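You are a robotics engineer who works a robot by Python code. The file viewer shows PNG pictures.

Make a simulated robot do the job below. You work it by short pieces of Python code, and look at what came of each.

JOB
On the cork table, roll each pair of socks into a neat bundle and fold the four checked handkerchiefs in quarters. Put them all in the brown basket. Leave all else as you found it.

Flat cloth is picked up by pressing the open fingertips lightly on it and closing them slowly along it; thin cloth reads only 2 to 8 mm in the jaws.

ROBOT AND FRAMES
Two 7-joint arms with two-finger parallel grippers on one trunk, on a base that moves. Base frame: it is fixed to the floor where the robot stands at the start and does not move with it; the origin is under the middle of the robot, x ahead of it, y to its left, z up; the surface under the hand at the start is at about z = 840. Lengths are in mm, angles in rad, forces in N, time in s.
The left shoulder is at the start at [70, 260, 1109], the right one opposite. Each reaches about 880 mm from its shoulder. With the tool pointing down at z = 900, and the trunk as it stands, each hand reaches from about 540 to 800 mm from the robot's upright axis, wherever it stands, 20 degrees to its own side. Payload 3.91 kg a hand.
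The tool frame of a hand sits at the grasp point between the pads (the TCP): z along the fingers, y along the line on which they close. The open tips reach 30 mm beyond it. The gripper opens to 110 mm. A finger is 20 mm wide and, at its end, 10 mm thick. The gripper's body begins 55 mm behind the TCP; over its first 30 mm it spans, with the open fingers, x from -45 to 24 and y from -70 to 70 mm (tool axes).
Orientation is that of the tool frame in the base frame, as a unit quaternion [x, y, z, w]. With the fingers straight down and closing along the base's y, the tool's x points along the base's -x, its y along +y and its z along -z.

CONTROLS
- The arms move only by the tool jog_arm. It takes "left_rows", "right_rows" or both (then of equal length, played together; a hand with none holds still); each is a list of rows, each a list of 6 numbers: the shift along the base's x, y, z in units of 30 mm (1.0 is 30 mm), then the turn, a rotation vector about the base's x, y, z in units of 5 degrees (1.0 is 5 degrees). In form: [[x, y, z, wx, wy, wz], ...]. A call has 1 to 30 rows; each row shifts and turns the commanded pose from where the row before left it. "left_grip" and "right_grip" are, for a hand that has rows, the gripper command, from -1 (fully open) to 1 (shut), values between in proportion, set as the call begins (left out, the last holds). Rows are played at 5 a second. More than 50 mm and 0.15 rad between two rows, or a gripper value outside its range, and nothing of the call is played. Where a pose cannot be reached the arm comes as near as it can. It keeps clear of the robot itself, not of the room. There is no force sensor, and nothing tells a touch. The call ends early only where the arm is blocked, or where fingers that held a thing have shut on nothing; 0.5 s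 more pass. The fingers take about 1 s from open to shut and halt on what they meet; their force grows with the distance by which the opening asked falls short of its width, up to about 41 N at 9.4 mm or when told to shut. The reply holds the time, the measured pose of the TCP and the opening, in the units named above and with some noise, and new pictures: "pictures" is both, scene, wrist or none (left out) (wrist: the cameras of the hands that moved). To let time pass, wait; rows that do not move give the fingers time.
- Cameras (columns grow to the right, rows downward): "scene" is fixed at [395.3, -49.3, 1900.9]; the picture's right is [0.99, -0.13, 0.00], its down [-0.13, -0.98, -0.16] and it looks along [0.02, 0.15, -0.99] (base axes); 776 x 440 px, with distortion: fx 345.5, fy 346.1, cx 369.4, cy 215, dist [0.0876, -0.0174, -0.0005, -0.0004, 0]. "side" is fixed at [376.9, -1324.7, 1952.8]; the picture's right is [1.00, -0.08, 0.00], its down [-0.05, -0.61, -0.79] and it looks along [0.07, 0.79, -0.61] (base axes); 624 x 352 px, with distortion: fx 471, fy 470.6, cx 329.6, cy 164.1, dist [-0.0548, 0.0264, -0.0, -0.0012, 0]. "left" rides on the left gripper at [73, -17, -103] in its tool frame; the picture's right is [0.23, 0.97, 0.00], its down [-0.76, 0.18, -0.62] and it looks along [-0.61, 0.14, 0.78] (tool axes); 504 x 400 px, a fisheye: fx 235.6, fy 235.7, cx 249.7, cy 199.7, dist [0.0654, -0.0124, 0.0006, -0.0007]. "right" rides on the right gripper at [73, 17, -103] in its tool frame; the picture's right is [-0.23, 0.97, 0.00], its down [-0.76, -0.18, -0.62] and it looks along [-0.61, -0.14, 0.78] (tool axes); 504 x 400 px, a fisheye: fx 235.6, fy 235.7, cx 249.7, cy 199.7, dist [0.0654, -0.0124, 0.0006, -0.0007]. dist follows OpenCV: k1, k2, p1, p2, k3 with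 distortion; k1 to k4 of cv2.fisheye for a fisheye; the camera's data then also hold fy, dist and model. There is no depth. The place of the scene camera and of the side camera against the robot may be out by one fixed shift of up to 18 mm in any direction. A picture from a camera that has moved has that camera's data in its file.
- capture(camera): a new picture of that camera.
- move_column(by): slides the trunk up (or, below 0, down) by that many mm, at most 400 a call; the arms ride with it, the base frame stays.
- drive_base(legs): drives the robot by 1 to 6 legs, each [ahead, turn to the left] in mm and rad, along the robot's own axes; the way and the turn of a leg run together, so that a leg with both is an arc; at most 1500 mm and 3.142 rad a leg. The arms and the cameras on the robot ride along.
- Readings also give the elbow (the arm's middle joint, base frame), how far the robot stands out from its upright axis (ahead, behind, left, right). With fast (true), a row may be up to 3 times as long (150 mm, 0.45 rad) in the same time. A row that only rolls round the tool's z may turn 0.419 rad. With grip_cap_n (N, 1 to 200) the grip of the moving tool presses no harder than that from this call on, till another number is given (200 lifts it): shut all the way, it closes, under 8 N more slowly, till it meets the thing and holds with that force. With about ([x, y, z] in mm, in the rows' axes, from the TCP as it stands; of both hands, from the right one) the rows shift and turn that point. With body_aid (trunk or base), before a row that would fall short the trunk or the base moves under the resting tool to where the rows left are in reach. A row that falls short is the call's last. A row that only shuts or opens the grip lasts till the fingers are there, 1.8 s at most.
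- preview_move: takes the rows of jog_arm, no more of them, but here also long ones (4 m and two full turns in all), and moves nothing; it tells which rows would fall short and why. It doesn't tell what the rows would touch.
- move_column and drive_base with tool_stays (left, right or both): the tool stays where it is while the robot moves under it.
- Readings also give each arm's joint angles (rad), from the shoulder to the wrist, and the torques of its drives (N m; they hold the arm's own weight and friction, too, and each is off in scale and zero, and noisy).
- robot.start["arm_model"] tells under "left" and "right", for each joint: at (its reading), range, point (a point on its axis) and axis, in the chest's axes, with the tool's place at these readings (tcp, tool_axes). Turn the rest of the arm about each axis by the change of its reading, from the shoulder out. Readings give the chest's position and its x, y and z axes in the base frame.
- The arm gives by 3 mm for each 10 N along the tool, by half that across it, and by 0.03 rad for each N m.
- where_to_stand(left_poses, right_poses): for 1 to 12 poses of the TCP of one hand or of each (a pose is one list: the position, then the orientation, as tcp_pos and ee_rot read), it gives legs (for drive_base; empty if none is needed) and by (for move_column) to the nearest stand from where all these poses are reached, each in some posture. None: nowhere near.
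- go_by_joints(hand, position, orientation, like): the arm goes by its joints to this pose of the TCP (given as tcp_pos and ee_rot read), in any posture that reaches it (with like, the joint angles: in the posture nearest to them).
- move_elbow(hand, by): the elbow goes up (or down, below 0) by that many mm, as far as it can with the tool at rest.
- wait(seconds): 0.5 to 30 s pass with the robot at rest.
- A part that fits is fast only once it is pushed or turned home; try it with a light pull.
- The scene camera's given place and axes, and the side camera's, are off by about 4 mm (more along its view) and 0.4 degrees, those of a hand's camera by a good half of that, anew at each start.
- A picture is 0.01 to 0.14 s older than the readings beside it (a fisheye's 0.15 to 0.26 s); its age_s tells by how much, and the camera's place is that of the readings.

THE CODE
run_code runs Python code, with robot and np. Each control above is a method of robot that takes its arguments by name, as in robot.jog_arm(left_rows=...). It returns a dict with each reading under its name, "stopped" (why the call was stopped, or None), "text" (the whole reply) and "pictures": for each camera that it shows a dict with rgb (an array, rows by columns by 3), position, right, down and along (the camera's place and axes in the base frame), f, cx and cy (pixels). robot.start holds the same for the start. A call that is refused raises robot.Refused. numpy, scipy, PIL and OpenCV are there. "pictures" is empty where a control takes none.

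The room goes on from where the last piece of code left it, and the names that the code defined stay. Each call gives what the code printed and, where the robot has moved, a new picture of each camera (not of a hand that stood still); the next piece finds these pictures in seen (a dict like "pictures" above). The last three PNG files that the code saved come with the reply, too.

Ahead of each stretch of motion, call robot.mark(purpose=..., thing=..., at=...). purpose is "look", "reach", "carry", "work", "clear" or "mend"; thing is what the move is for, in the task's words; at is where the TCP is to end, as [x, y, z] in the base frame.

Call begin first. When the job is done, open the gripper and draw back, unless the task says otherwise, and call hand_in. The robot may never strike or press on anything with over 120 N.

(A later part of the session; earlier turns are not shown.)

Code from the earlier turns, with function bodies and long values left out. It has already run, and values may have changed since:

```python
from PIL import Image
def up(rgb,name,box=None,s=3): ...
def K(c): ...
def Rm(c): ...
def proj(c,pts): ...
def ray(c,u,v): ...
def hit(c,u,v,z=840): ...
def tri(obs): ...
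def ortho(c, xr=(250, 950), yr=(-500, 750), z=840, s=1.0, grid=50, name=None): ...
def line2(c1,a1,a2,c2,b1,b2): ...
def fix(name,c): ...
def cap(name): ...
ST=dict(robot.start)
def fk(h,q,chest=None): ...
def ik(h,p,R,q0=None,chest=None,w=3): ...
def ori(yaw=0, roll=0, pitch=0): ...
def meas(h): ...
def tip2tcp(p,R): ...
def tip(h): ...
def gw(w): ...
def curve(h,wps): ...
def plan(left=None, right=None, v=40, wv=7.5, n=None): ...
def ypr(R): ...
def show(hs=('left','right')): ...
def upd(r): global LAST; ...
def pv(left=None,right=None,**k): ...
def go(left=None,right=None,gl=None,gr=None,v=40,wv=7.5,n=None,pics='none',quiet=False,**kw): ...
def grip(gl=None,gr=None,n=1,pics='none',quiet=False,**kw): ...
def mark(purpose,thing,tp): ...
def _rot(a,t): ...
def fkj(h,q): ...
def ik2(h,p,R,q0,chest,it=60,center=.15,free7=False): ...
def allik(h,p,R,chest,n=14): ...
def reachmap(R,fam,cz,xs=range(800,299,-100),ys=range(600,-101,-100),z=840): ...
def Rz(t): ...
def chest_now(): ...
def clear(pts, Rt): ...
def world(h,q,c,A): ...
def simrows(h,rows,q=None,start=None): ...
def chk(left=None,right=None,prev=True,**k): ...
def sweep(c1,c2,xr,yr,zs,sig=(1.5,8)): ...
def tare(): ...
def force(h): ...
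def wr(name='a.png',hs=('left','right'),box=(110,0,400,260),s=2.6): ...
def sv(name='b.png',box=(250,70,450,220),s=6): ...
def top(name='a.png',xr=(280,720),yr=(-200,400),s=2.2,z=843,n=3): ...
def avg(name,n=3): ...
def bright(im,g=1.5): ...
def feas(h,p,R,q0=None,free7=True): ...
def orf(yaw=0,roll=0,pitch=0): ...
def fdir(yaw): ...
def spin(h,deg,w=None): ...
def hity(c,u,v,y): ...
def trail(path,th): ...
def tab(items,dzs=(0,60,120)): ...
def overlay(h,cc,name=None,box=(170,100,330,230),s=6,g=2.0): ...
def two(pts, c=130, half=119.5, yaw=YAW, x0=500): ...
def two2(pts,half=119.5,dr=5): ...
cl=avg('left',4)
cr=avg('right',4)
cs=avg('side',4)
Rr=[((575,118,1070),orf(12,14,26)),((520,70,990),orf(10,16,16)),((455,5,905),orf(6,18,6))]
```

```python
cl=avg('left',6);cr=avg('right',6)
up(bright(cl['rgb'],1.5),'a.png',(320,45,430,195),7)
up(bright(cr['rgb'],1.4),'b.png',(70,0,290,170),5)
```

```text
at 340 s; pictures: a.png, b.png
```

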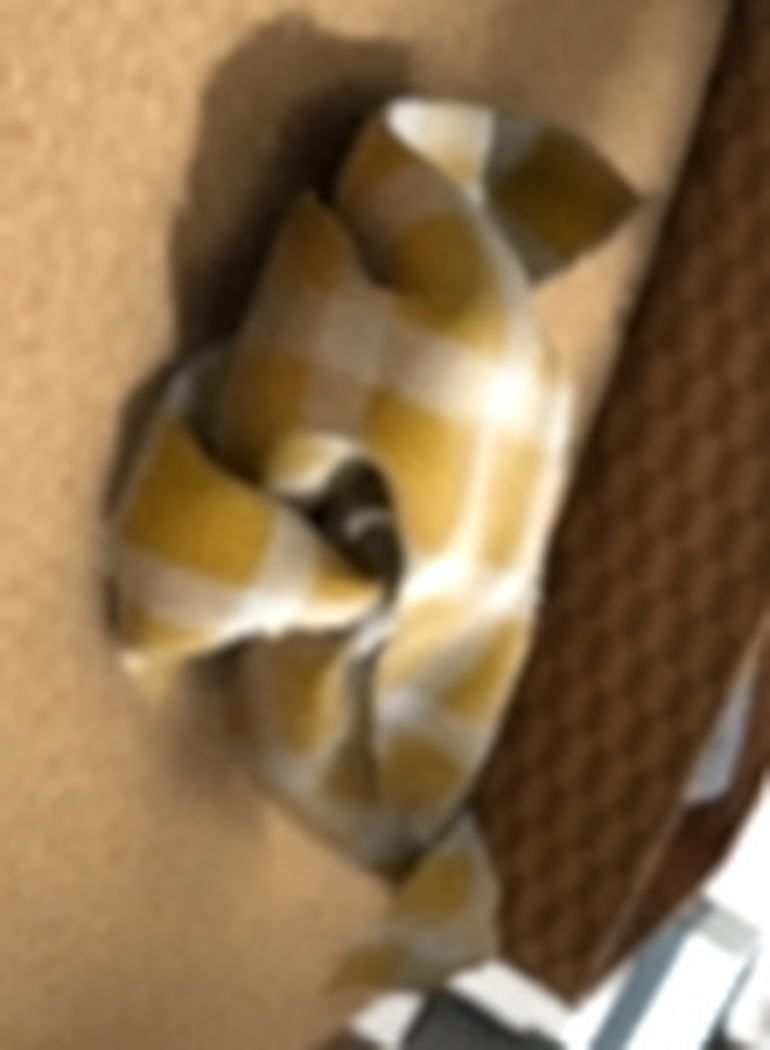

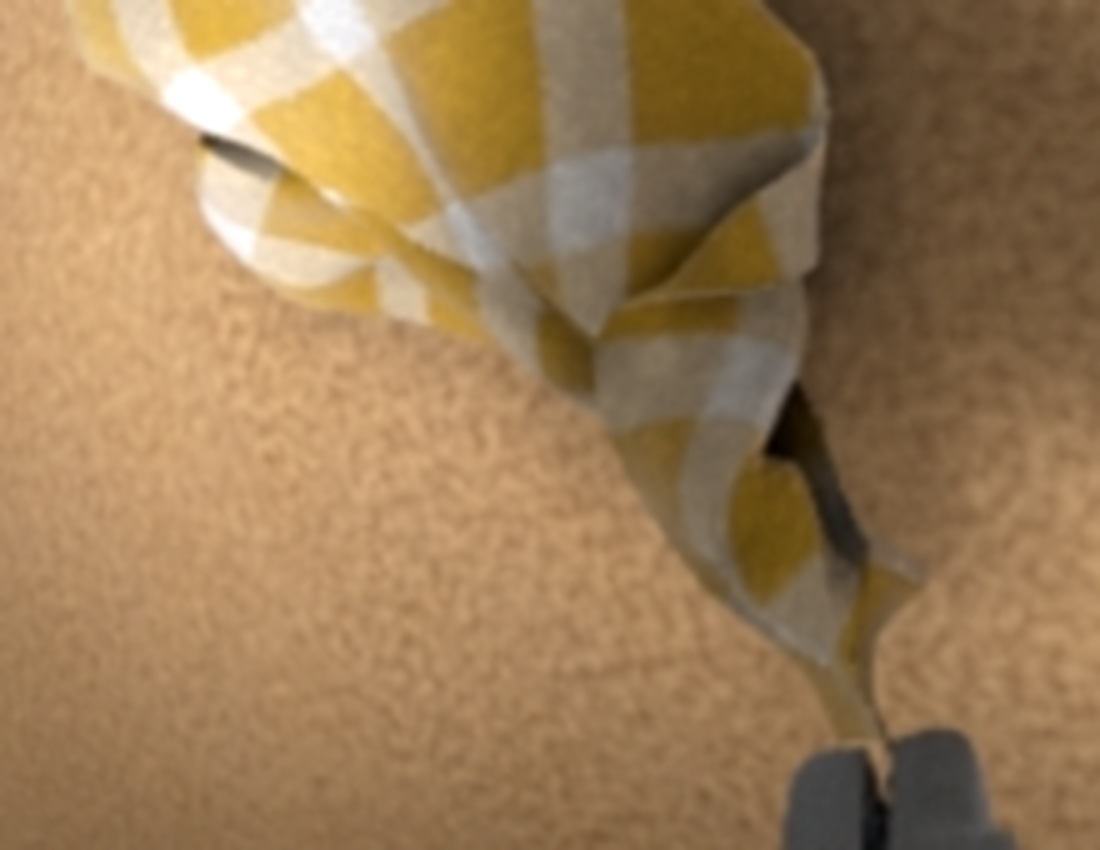

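```python
c0=np.array(ST['chest position']);print(c0)
it=[('right',(x,y,z),orf(5,ro,pi)) for x,y,z in[(500,40,1200),(500,40,1250),(520,0,1250)] for ro,pi in[(15,5),(30,5),(45,5),(45,15)]]
it+=[('left',(x,y,z),orf(yw,0,pi)) for x,y,z in[(520,90,970),(520,90,1010)] for yw,pi in[(-90,60),(-90,80),(-60,70),(-120,70),(-30,70),(0,70)]]
it+=[('left',(490,250,1135),orf(-90,0,15)),('left',(500,280,850),orf(-90,35,0))]
tab(it,dzs=(-60,0,60,120))
```

```text
[  67.8  -10.4 1318.5]
r (500, 40, 1200) [ 5. 15.  5.] 0.55/ 49/602 | 0.49/ 49/602 | 0.45/ 49/602 | 0.45/ 49/602
r (500, 40, 1200) [ 5. 30.  5.] 0.43/ 49/632 | 0.37/ 49/632 | 0.34/ 49/632 | 0.35/ 49/632
r (500, 40, 1200) [ 5. 45.  5.] 0.32/ 49/663 | 0.28/ 49/663 | 0.28/ 49/663 | 0.31/ 49/663
r (500, 40, 1200) [ 5. 45. 15.] 0.20/ 74/661 | 0.16/ 74/661 | 0.16/ 74/661 | 0.20/ 74/661
r (500, 40, 1250) [ 5. 15.  5.] 0.52/ 49/602 | 0.54/ 49/602 | 0.48/ 49/602 | 0.45/ 49/602
r (500, 40, 1250) [ 5. 30.  5.] 0.50/ 49/632 | 0.42/ 49/632 | 0.36/ 49/632 | 0.34/ 49/632
r (500, 40, 1250) [ 5. 45.  5.] 0.38/ 49/663 | 0.31/ 49/663 | 0.28/ 49/663 | 0.28/ 49/663
r (500, 40, 1250) [ 5. 45. 15.] 0.26/ 74/661 | 0.19/ 74/661 | 0.16/ 74/661 | 0.16/ 74/661
r (520, 0, 1250) [ 5. 15.  5.] 0.50/ 32/644 | 0.52/ 32/644 | 0.46/ 32/644 | 0.42/ 32/644
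r (520, 0, 1250) [ 5. 30.  5.] 0.50/ 32/674 | 0.42/ 32/674 | 0.36/ 32/674 | 0.34/ 32/674
r (520, 0, 1250) [ 5. 45.  5.] 0.40/ 32/704 | 0.33/ 32/704 | 0.30/ 32/704 | 0.30/ 32/704
r (520, 0, 1250) [ 5. 45. 15.] 0.27/ 57/702 | 0.20/ 57/702 | 0.17/ 57/702 | 0.17/ 57/702
l (520, 90, 970) [-90.  -0.  60.] 0.60/121/ 97 | 0.71/118/108 | 0.84/116/124 | 0.82/115/145
l (520, 90, 970) [-90.   0.  80.] 0.73/180/ 90 | 0.86/180/107 | 0.82/180/131 | 0.78/179/163
l (520, 90, 970) [-60.   0.  70.] 0.32/198/ 65 | 0.45/198/ 77 | 0.61/198/ 93 | 0.80/198/114
l (520, 90, 970) [-120.    0.   70.] 0.68/ 85/180 | 0.63/ 75/203 | 0.56/ 67/233 | 0.46/ 66/272
l (520, 90, 970) [-30.   0.  70.] 0.14/228/239 | 0.28/228/137 | 0.46/228/141 | 0.66/228/155
l (520, 90, 970) [-0.  0. 70.]      -       |      -       | 0.06/133/303 | 0.12/131/339
l (520, 90, 1010) [-90.  -0.  60.] 0.54/ 97/ 91 | 0.63/ 94/100 | 0.75/ 93/113 | 0.83/ 91/130
l (520, 90, 1010) [-90.   0.  80.] 0.65/147/ 80 | 0.77/147/ 95 | 0.85/147/114 | 0.81/147/141
l (520, 90, 1010) [-60.   0.  70.] 0.24/172/ 60 | 0.36/172/ 68 | 0.50/172/ 81 | 0.67/172/ 99
l (520, 90, 1010) [-120.    0.   70.] 0.71/ 55/169 | 0.66/ 48/187 | 0.61/ 41/212 | 0.53/ 37/245
l (520, 90, 1010) [-30.   0.  70.] 0.02/ 69/299 | 0.18/205/176 | 0.34/205/136 | 0.53/205/145
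l (520, 90, 1010) [-0.  0. 70.]      -       |      -       |      -       | 0.08/124/314
l (490, 250, 1135) [-90.   0.  15.] 0.40/ 50/108 | 0.38/ 50/103 | 0.38/ 50/101 | 0.41/ 50/101
l (500, 280, 850) [-90.  35.   0.] 0.24/176/ 99 | 0.39/241/ 71 | 0.55/267/ 79 | 0.74/275/ 99
at 340 s; pictures: none, as the robot has not moved
```

```python
Rr=[((490,35,1000),orf(6,18,6)),((500,45,1130),orf(5,18,6)),((495,40,1262),orf(5,20,5))]
if chk(right=Rr,v=35):
    mark('mend','yellow handkerchief',Rr[-1][0])
    go(right=Rr,v=35)
    upd(robot.wait(seconds=1.0))
    sv('a.png',(290,50,400,190),6);wr('c.png',box=(0,0,504,400),s=1.6)
```

```text
sim right 12 rows err 0 margin 0.40 shelf 51 wall 603 q [ 2.21  0.28 -1.62  2.   -1.07  0.42  0.39] elb [ 471. -307. 1538.]
right tip [ 493.2   39.6 1262. ] cmd [ 495.   40. 1262.] ypr [-174.7  -19.8   -5.2] w 1.5 q [ 2.17  0.29 -1.57  2.01 -1.12  0.41  0.38] elb [477.0, -306.0, 1531.0] tq [14.84, 2.47, 3.07, -5.97, 0.12, -0.01, -0.07]
at 345 s; pictures: scene, right, side, a.png, c.png
```

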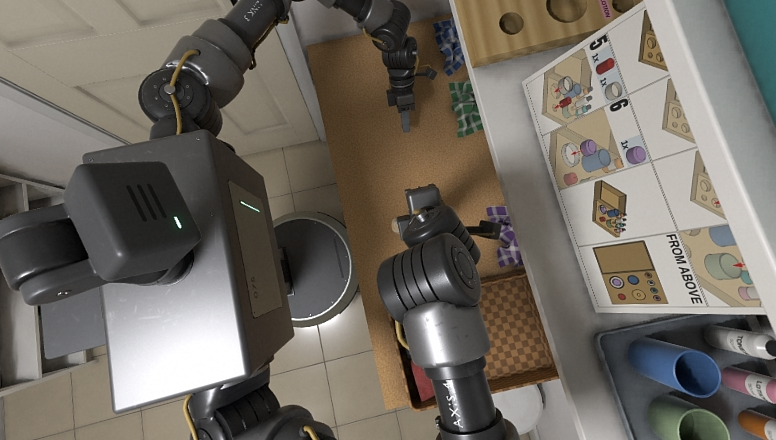

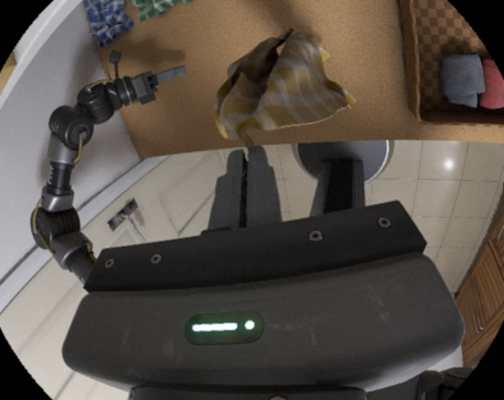

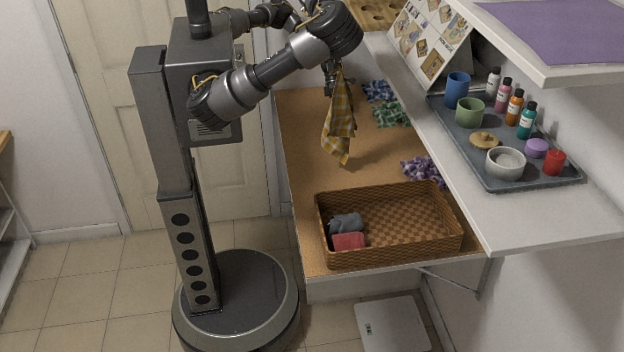

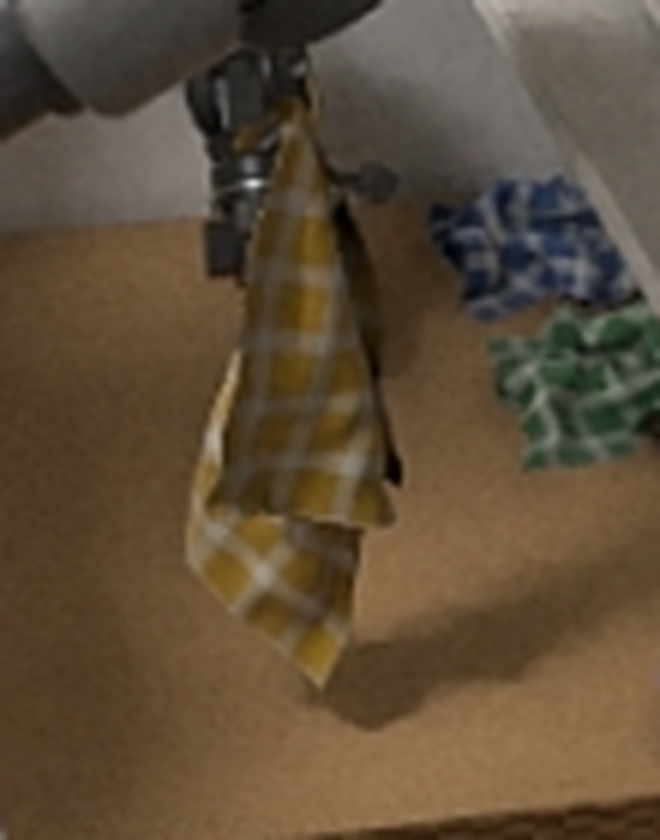

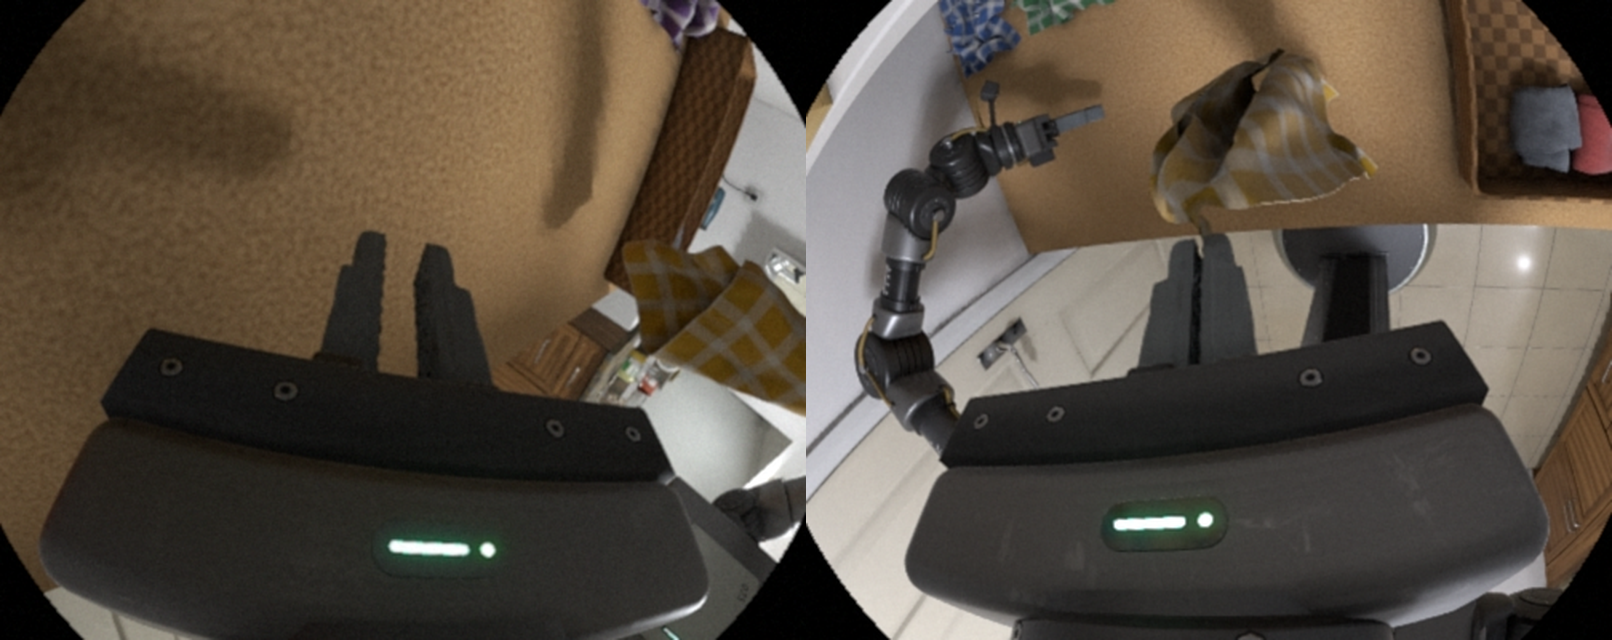

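```python
cl=avg('left',6);cr=avg('right',6);cs=avg('side',6)
print(tri([(cs,324,135.8),(cr,355.6,107.5)]),tri([(cs,356.7,130.3),(cr,297.5,31)]),tri([(cl,465,164),(cr,297.5,31)]),tri([(cs,343.3,164.5),(cl,391,152)]))
up(bright(cl['rgb'],1.7),'a.png',(370,130,504,280),6)
up(bright(cr['rgb'],1.5),'b.png',(200,15,370,165),6)
up(bright(cs['rgb'],1.5),'c.png',(310,60,370,170),9)
```

```text
(array([ 472.2,  -32.8, 1052.8]), [5.0, 5.0]) (array([ 586.7,   44.7, 1018.6]), [3.2, 3.2]) (array([ 580.5,   46.6, 1011.1]), [3.5, 3.5]) (array([534.3,  12.4, 893.4]), [6.3, 6.3])
at 348 s; pictures: a.png, b.png, c.png
```

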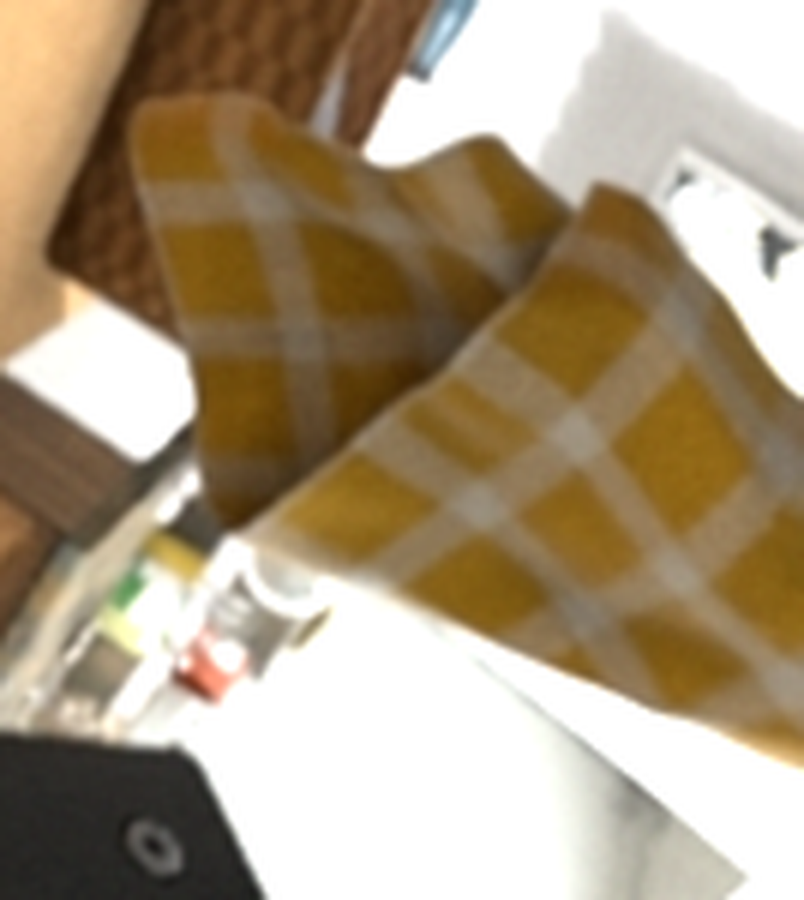

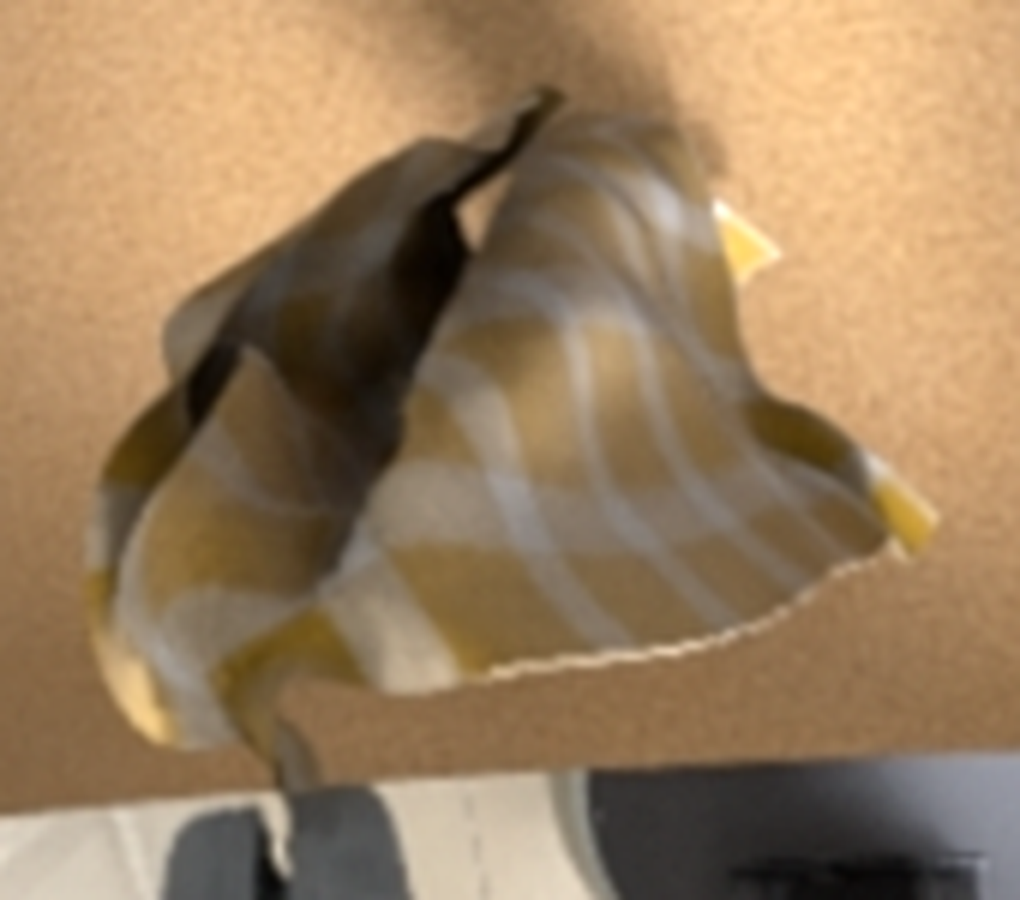

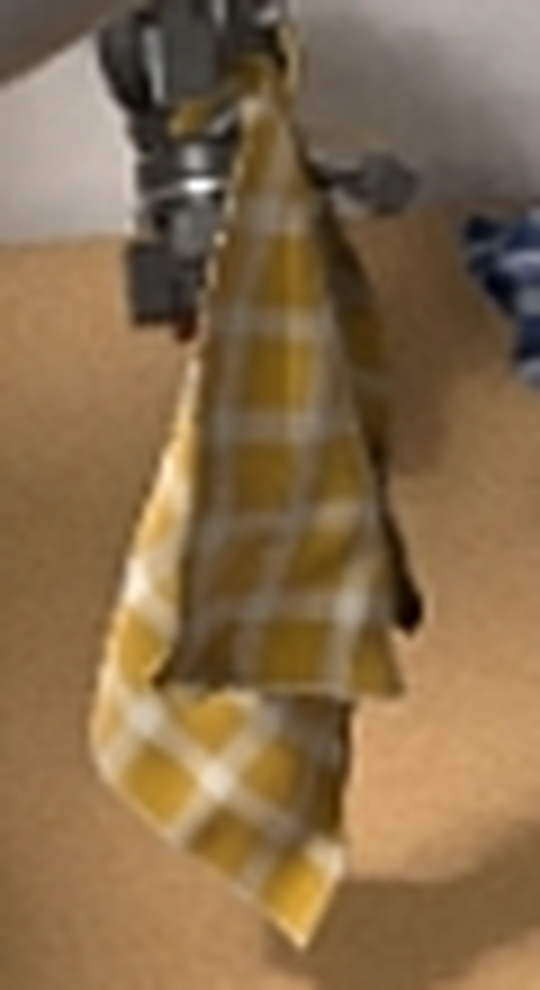

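```python
Rr=[((497,30,1262),orf(55,14,10)),((500,20,1262),orf(105,0,14))]
L=[((540,315,960),orf(-45,-38,35)),((525,260,1015),orf(-100,0,72))]
if chk(left=L,right=Rr,v=25,wv=7):
    mark('mend','yellow handkerchief',(490,110,1015))
    go(left=L,right=Rr,gl=50,v=25,wv=7)
    upd(robot.wait(seconds=1.0))
    sv('a.png',(290,50,400,190),6);wr('c.png',box=(0,0,504,400),s=1.6)
```

```text
sim left 18 rows err 0 margin 0.55 shelf 86 wall 33 q [ 1.42  0.89 -2.02  1.47 -0.3   1.11 -2.4 ] elb [ 333.  559. 1269.]
 sim right 18 rows err 0 margin 0.37 shelf 48 wall 608 q [ 2.34  0.24 -1.86  1.89 -0.91  0.67 -1.44] elb [ 445. -292. 1575.]
left tip [ 524.8  260.7 1014.4] cmd [ 525.  260. 1015.] ypr [ 79.9   0.2 -72.1] w 50.3 q [ 1.44  0.89 -2.05  1.48 -0.26  1.11 -2.38] elb [334.0, 559.0, 1271.0] tq [19.88, 1.67, 8.02, 1.08, 1.2, 0.56, -0.01]
right tip [ 498.5   20.3 1261.3] cmd [ 500.   20. 1262.] ypr [-74.7  -0.1 -14.1] w 1.5 q [ 2.3   0.25 -1.79  1.89 -1.    0.65 -1.46] elb [454.0, -295.0, 1562.0] tq [14.55, 2.66, 2.68, -6.32, 0.1, 0.1, 0.09]
at 353 s; pictures: scene, right, left, side, a.png, c.png
```

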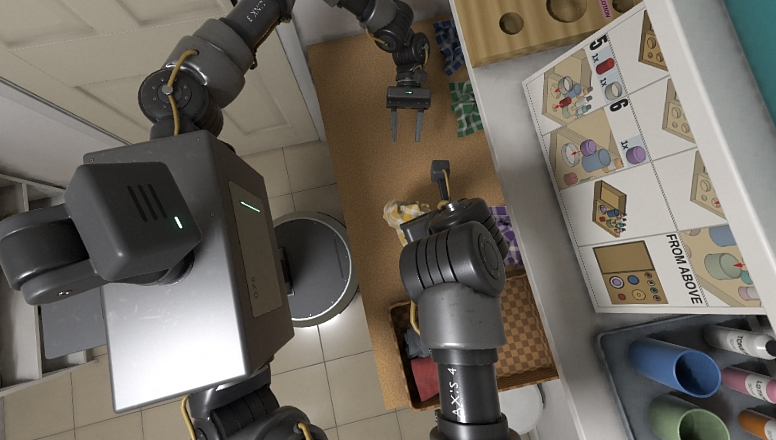

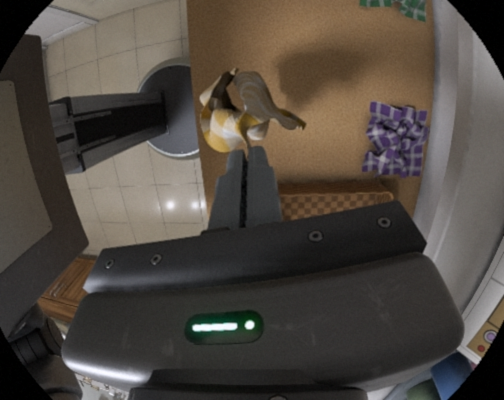

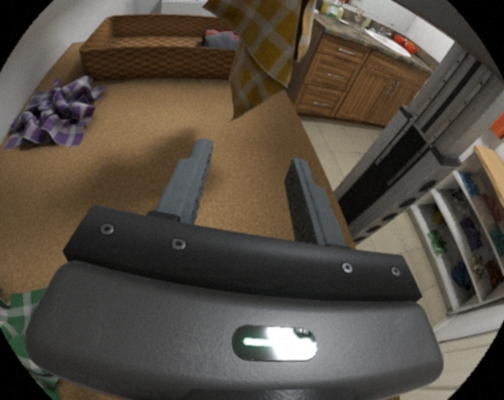

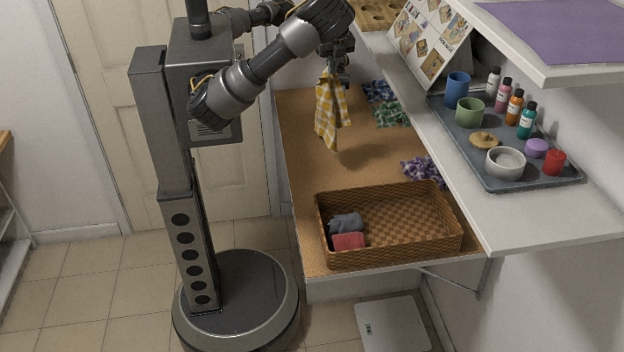

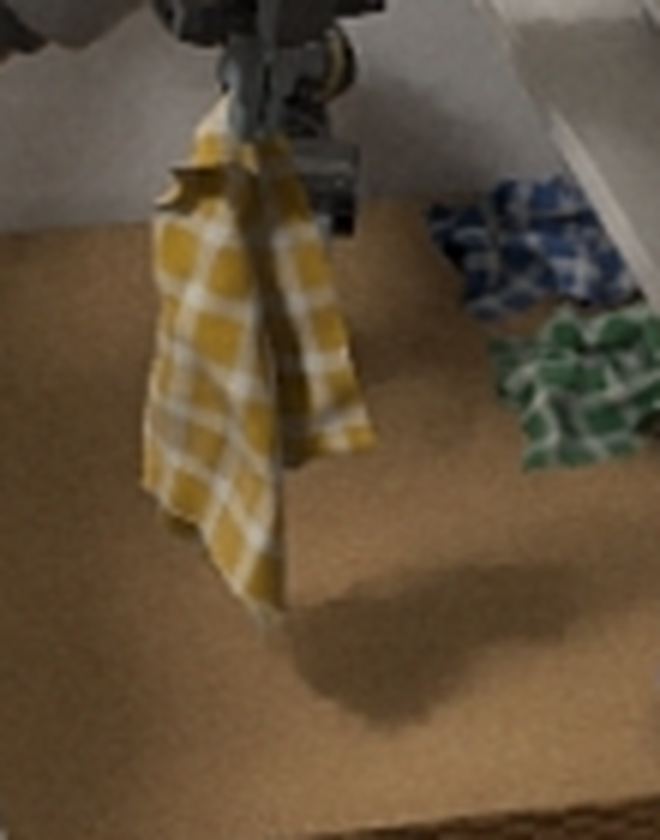

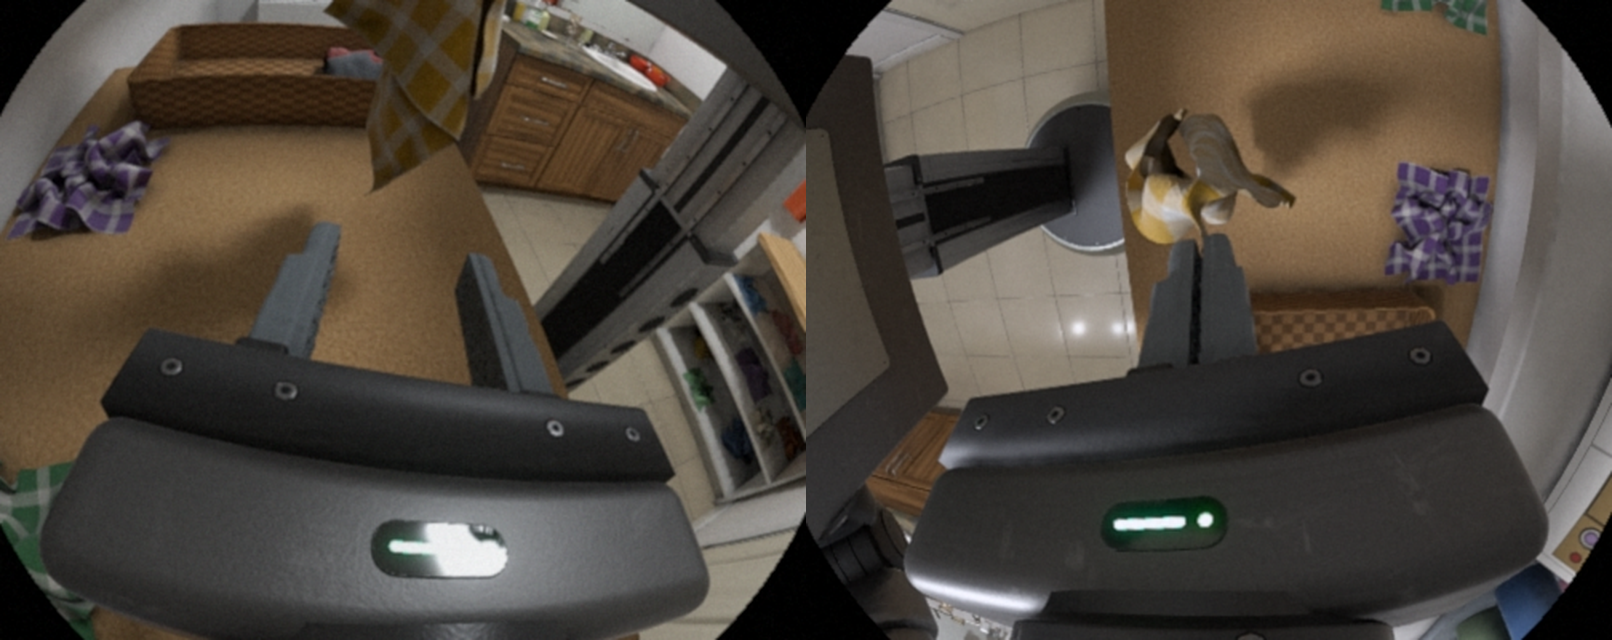

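```python
cl=avg('left',6);cr=avg('right',6);cs=avg('side',6);ct=avg('scene',6)
print('A',tri([(cs,352.5,124.2),(cr,304,128),(cl,206,9)]),'B',tri([(cr,235,69),(cl,295,61)]))
up(bright(cl['rgb'],1.7),'a.png',(190,0,340,130),7)
a=np.array(Image.fromarray(bright(cr['rgb'],1.4)).crop((190,55,320,165)).resize((910,770),Image.LANCZOS))
b=np.array(Image.fromarray(bright(ct['rgb'],1.2)).crop((375,185,440,255)).resize((715,770),Image.LANCZOS))
Image.fromarray(np.hstack([a,b])).save('b.png')
up(bright(cs['rgb'],1.5),'c.png',(305,55,365,160),9)
```

```text
A (array([ 567.8,   23.7, 1051.1]), [7.6, 4.7, 7.6]) B (array([ 457.2,  103.2, 1022.7]), [1.1, 1.1])
at 353 s; pictures: a.png, b.png, c.png
```

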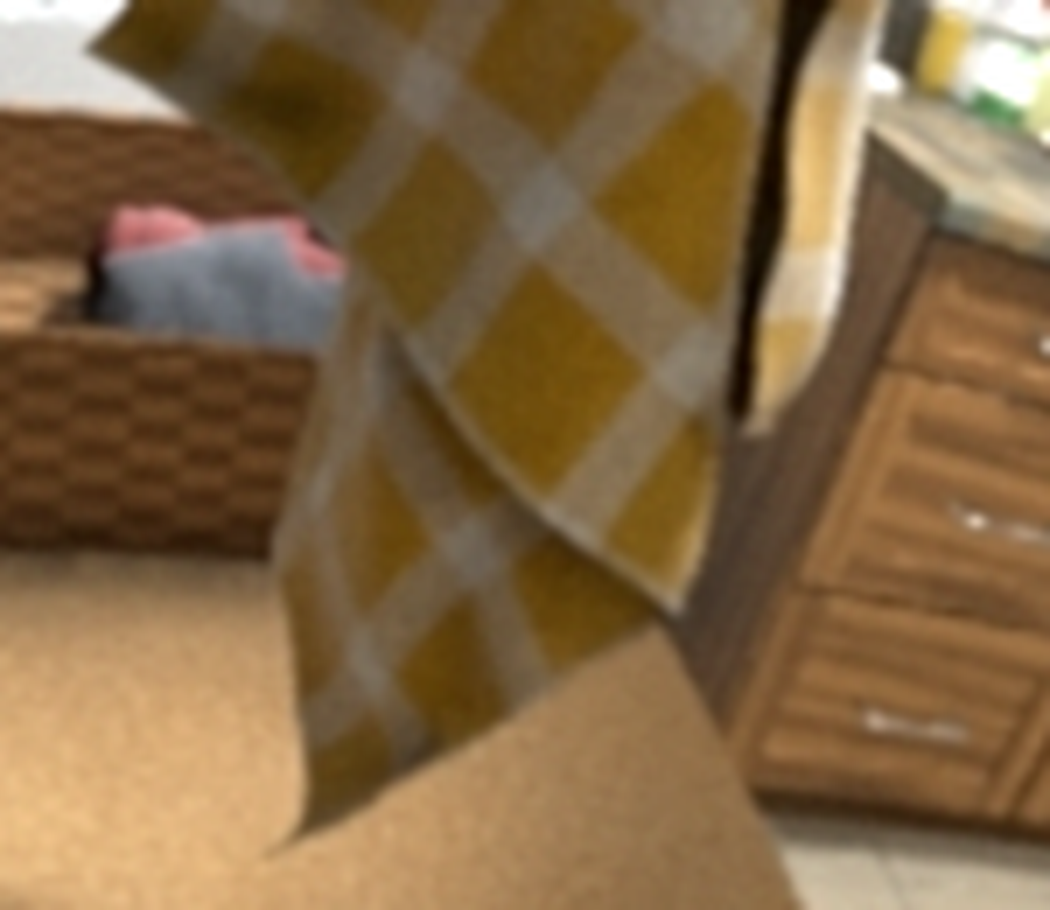

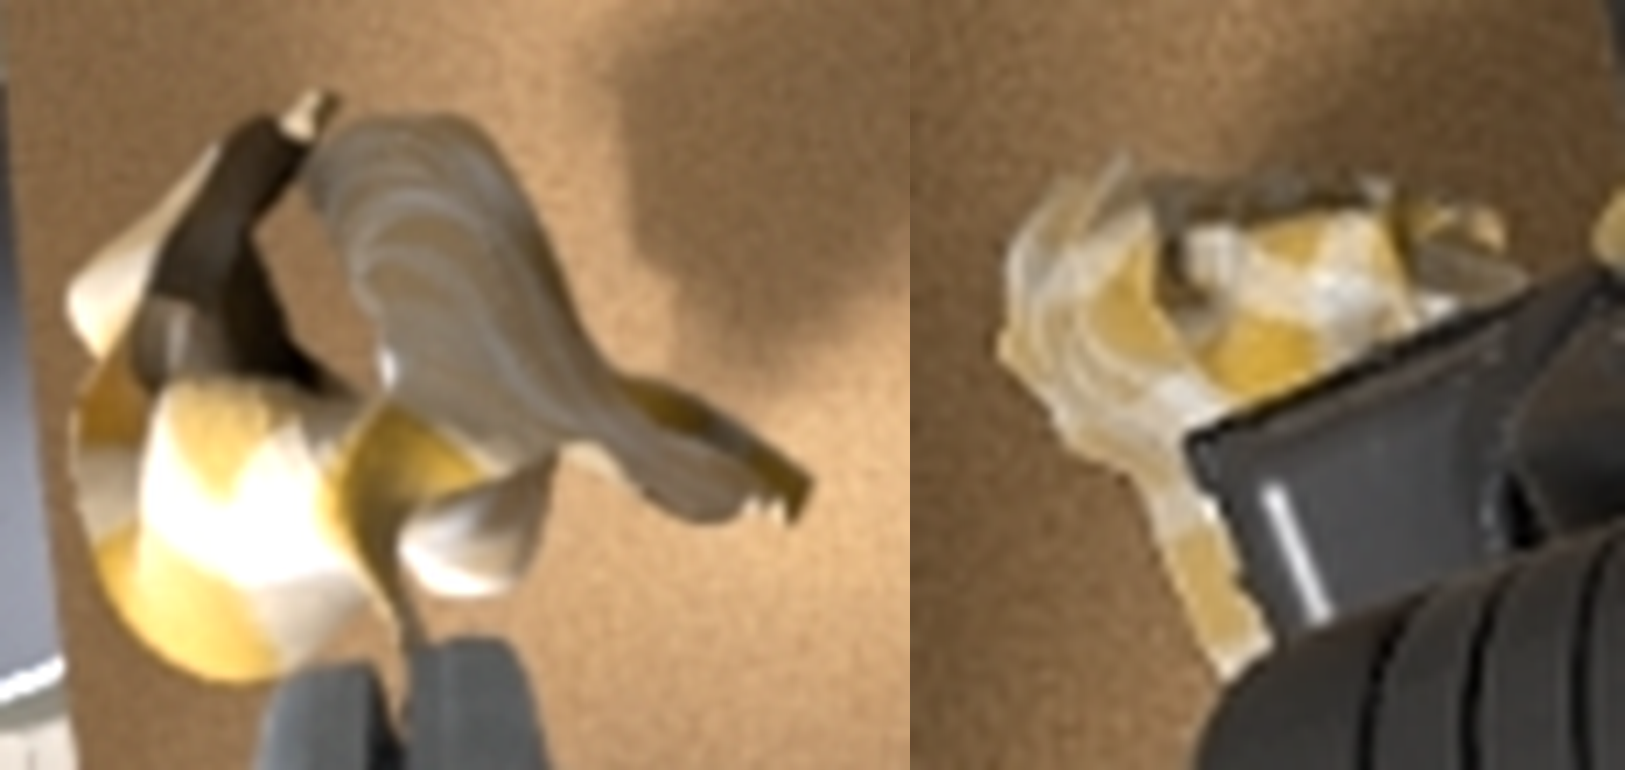

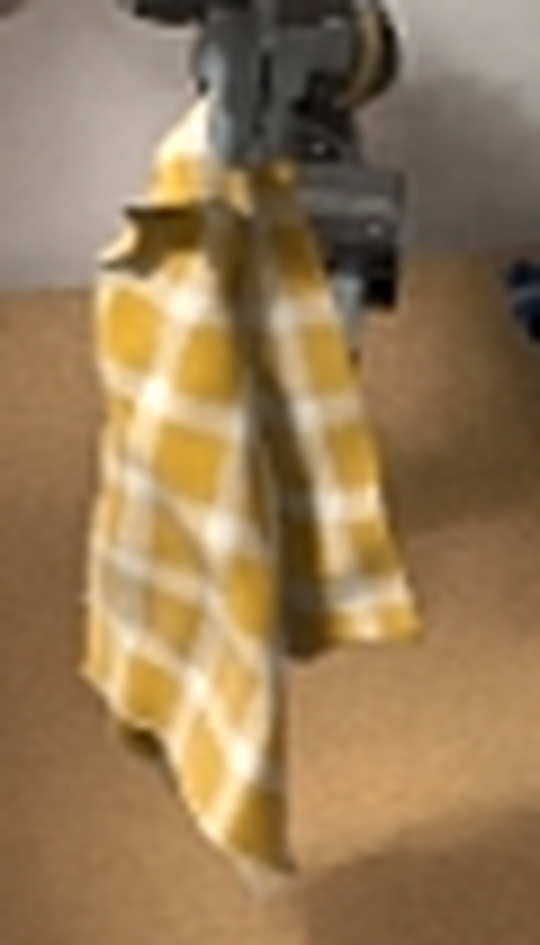

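```python
Rr=[((470,30,1262),orf(172,0,12))]
L=[((565,190,1045),orf(-125,0,72))]
if chk(left=L,right=Rr,v=25,wv=6):
    mark('mend','yellow handkerchief',(495,90,1050))
    go(left=L,right=Rr,gl=50,v=25,wv=6)
    upd(robot.wait(seconds=1.0))
    sv('a.png',(290,50,400,190),6);wr('c.png',box=(0,0,504,400),s=1.6)
```

```text
sim left 13 rows err 0 margin 0.32 shelf 6 wall 64 q [ 1.55  0.44 -2.25  1.09 -0.28  1.53 -2.47] elb [ 445.  433. 1294.]
 sim right 13 rows err 0 margin 0.40 shelf 56 wall 588 q [ 2.43  0.04 -1.99  1.76 -0.87  0.96 -2.6 ] elb [ 420. -222. 1597.]
at 353 s; pictures: scene, side
```

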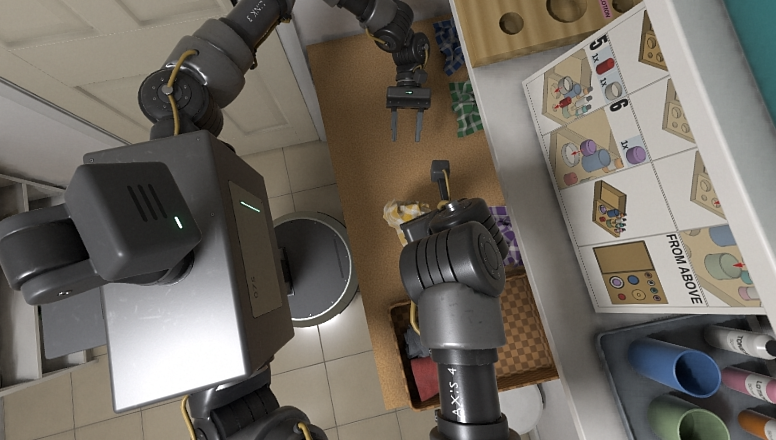

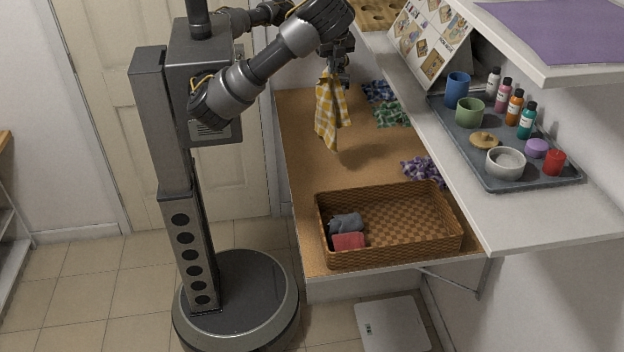

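```python
Rr=[((440,30,1237),orf(176,0,12))]
L=[((520,190,1022),orf(-118,0,78))]
if chk(left=L,right=Rr,v=25,wv=6):
    mark('mend','yellow handkerchief',(465,90,1025))
    go(left=L,right=Rr,gl=50,v=25,wv=6)
    upd(robot.wait(seconds=1.0))
    sv('a.png',(280,50,390,190),6);wr('c.png',box=(0,0,504,400),s=1.6)
```

```text
sim left 13 rows err 0 margin 0.46 shelf 69 wall 62 q [ 1.44  0.62 -2.1   1.31 -0.27  1.36 -2.45] elb [ 405.  487. 1261.]
 sim right 13 rows err 0 margin 0.44 shelf 57 wall 583 q [ 2.39  0.05 -1.93  1.88 -0.86  0.86 -2.56] elb [ 430. -224. 1588.]
left tip [ 519.6  191.1 1020.9] cmd [ 520.  190. 1022.] ypr [ 61.9  -0.1 -78.2] w 50.3 q [ 1.44  0.62 -2.11  1.31 -0.26  1.36 -2.44] elb [405.0, 487.0, 1261.0] tq [23.72, 2.03, 7.71, 0.57, 0.89, 0.53, 0.08]
right tip [ 438.7   30.1 1236.9] cmd [ 440.   30. 1237.] ypr [ -3.7  -0.1 -12.4] w 1.5 q [ 2.38  0.05 -1.92  1.87 -0.87  0.87 -2.57] elb [433.0, -224.0, 1586.0] tq [13.83, 4.64, 2.09, -5.94, -0.13, 0.32, 0.12]
at 358 s; pictures: scene, right, left, side, a.png, c.png
```

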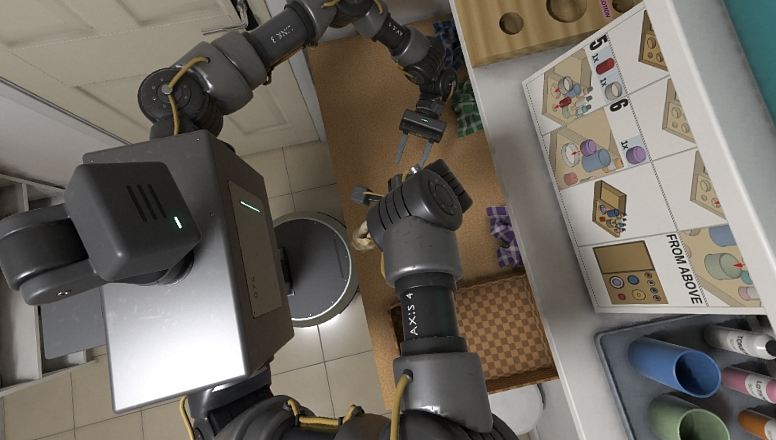

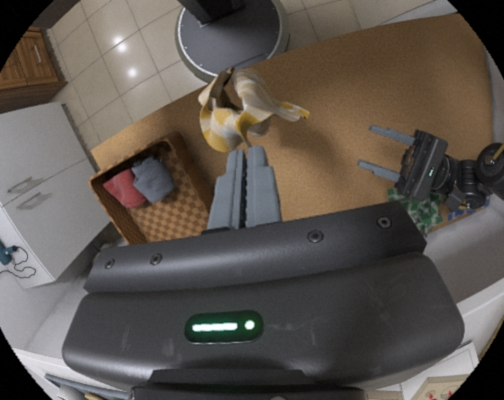

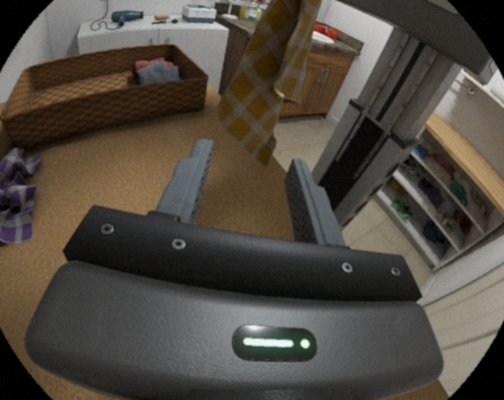

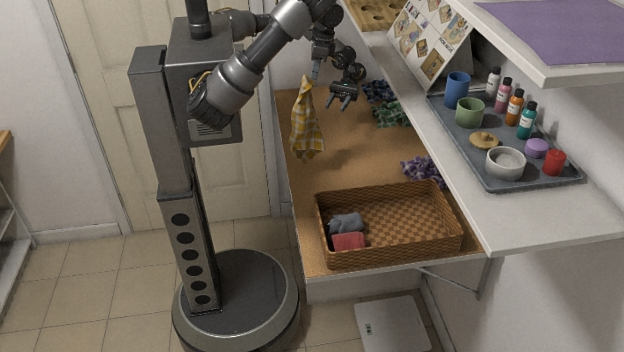

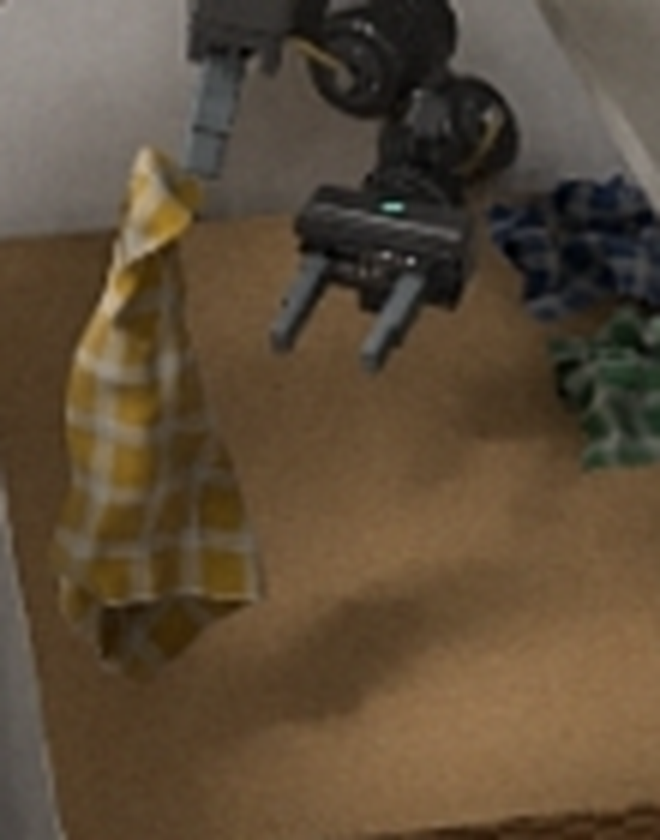

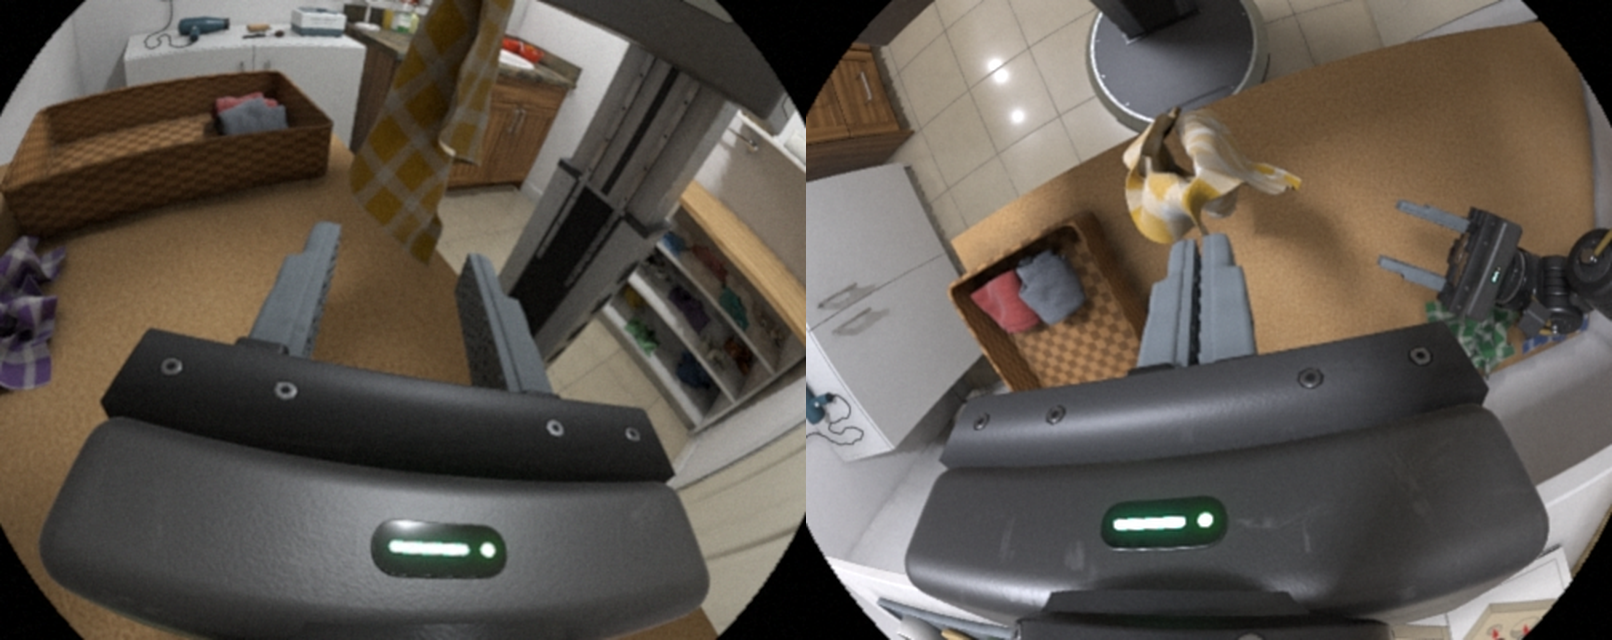

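```python
cl=avg('left',6);cr=avg('right',6)
up(bright(cl['rgb'],1.7),'a.png',(250,20,340,130),8)
up(bright(cr['rgb'],1.2),'b.png',(240,70,330,140),10)
print('A',tri([(cr,309.4,115),(cl,297,102)]))
```

```text
A (array([ 443.4,  115.6, 1025. ]), [11.4, 11.4])
at 358 s; pictures: a.png, b.png
```

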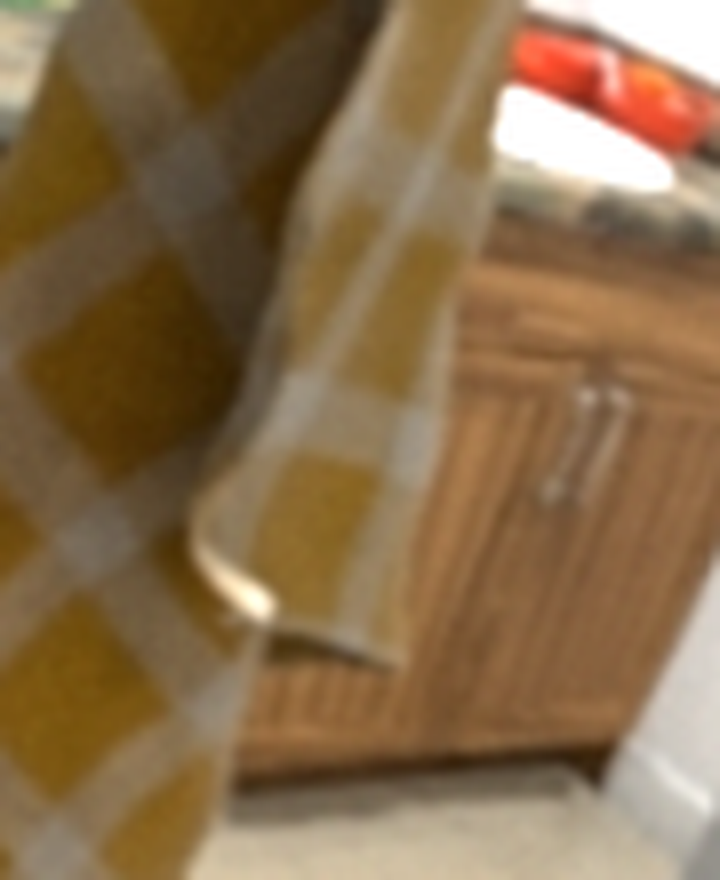

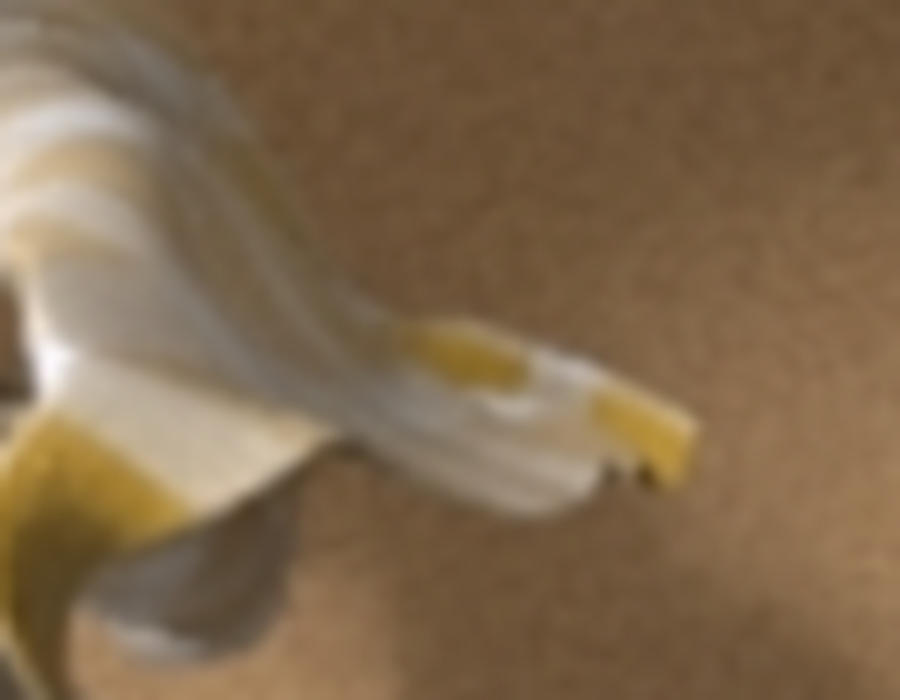

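```python
print('tip',tri([(cr,309.5,112.5),(cl,284,96.3)]))
print('edge',tri([(cr,307,118.5),(cl,274.5,86)]))
print('stripe on lower edge',tri([(cr,298,107),(cl,280,98)]))
print(cl['position'],cr['position'])
```

```text
tip (array([ 446. ,  110.5, 1024.8]), [2.7, 2.7])
edge (array([ 453.8,  102.9, 1031.7]), [1.5, 1.5])
stripe on lower edge (array([ 436.3,   95.9, 1014.1]), [1.1, 1.1])
[ 588.   285.7 1119.4] [ 397.2   50.2 1383.8]
at 358 s; pictures: none, as the robot has not moved
```

```python
RA=orf(-102,0,80)
L=[((462,150,1032),orf(-106,0,80)),((443,89,1025),RA)]
if chk(left=L,v=18):
    go(left=L,gl=44,v=18)
    cl=avg('left',3);cr=avg('right',3)
    a=np.array(Image.fromarray(bright(cl['rgb'],1.5)).crop((160,70,340,230)).resize((810,720),Image.LANCZOS))
    b=np.array(Image.fromarray(bright(cr['rgb'],1.2)).crop((240,60,375,180)).resize((810,720),Image.LANCZOS))
    Image.fromarray(np.hstack([a,b])).save('a.png')
```

```text
sim left 9 rows err 0 margin 0.49 shelf 77 wall 72 q [ 1.22  0.8  -1.88  1.88 -0.14  0.67 -2.27] elb [ 347.  533. 1214.]
left tip [ 442.2   89.9 1023.9] cmd [ 443.   89. 1025.] ypr [ 77.9   0.1 -80.3] w 44.1 q [ 1.24  0.79 -1.92  1.87 -0.1   0.68 -2.26] elb [349.0, 532.0, 1218.0] tq [18.55, 3.21, 7.76, 3.43, 1.53, 0.58, 0.01]
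at 361 s; pictures: scene, left, side, a.png
```

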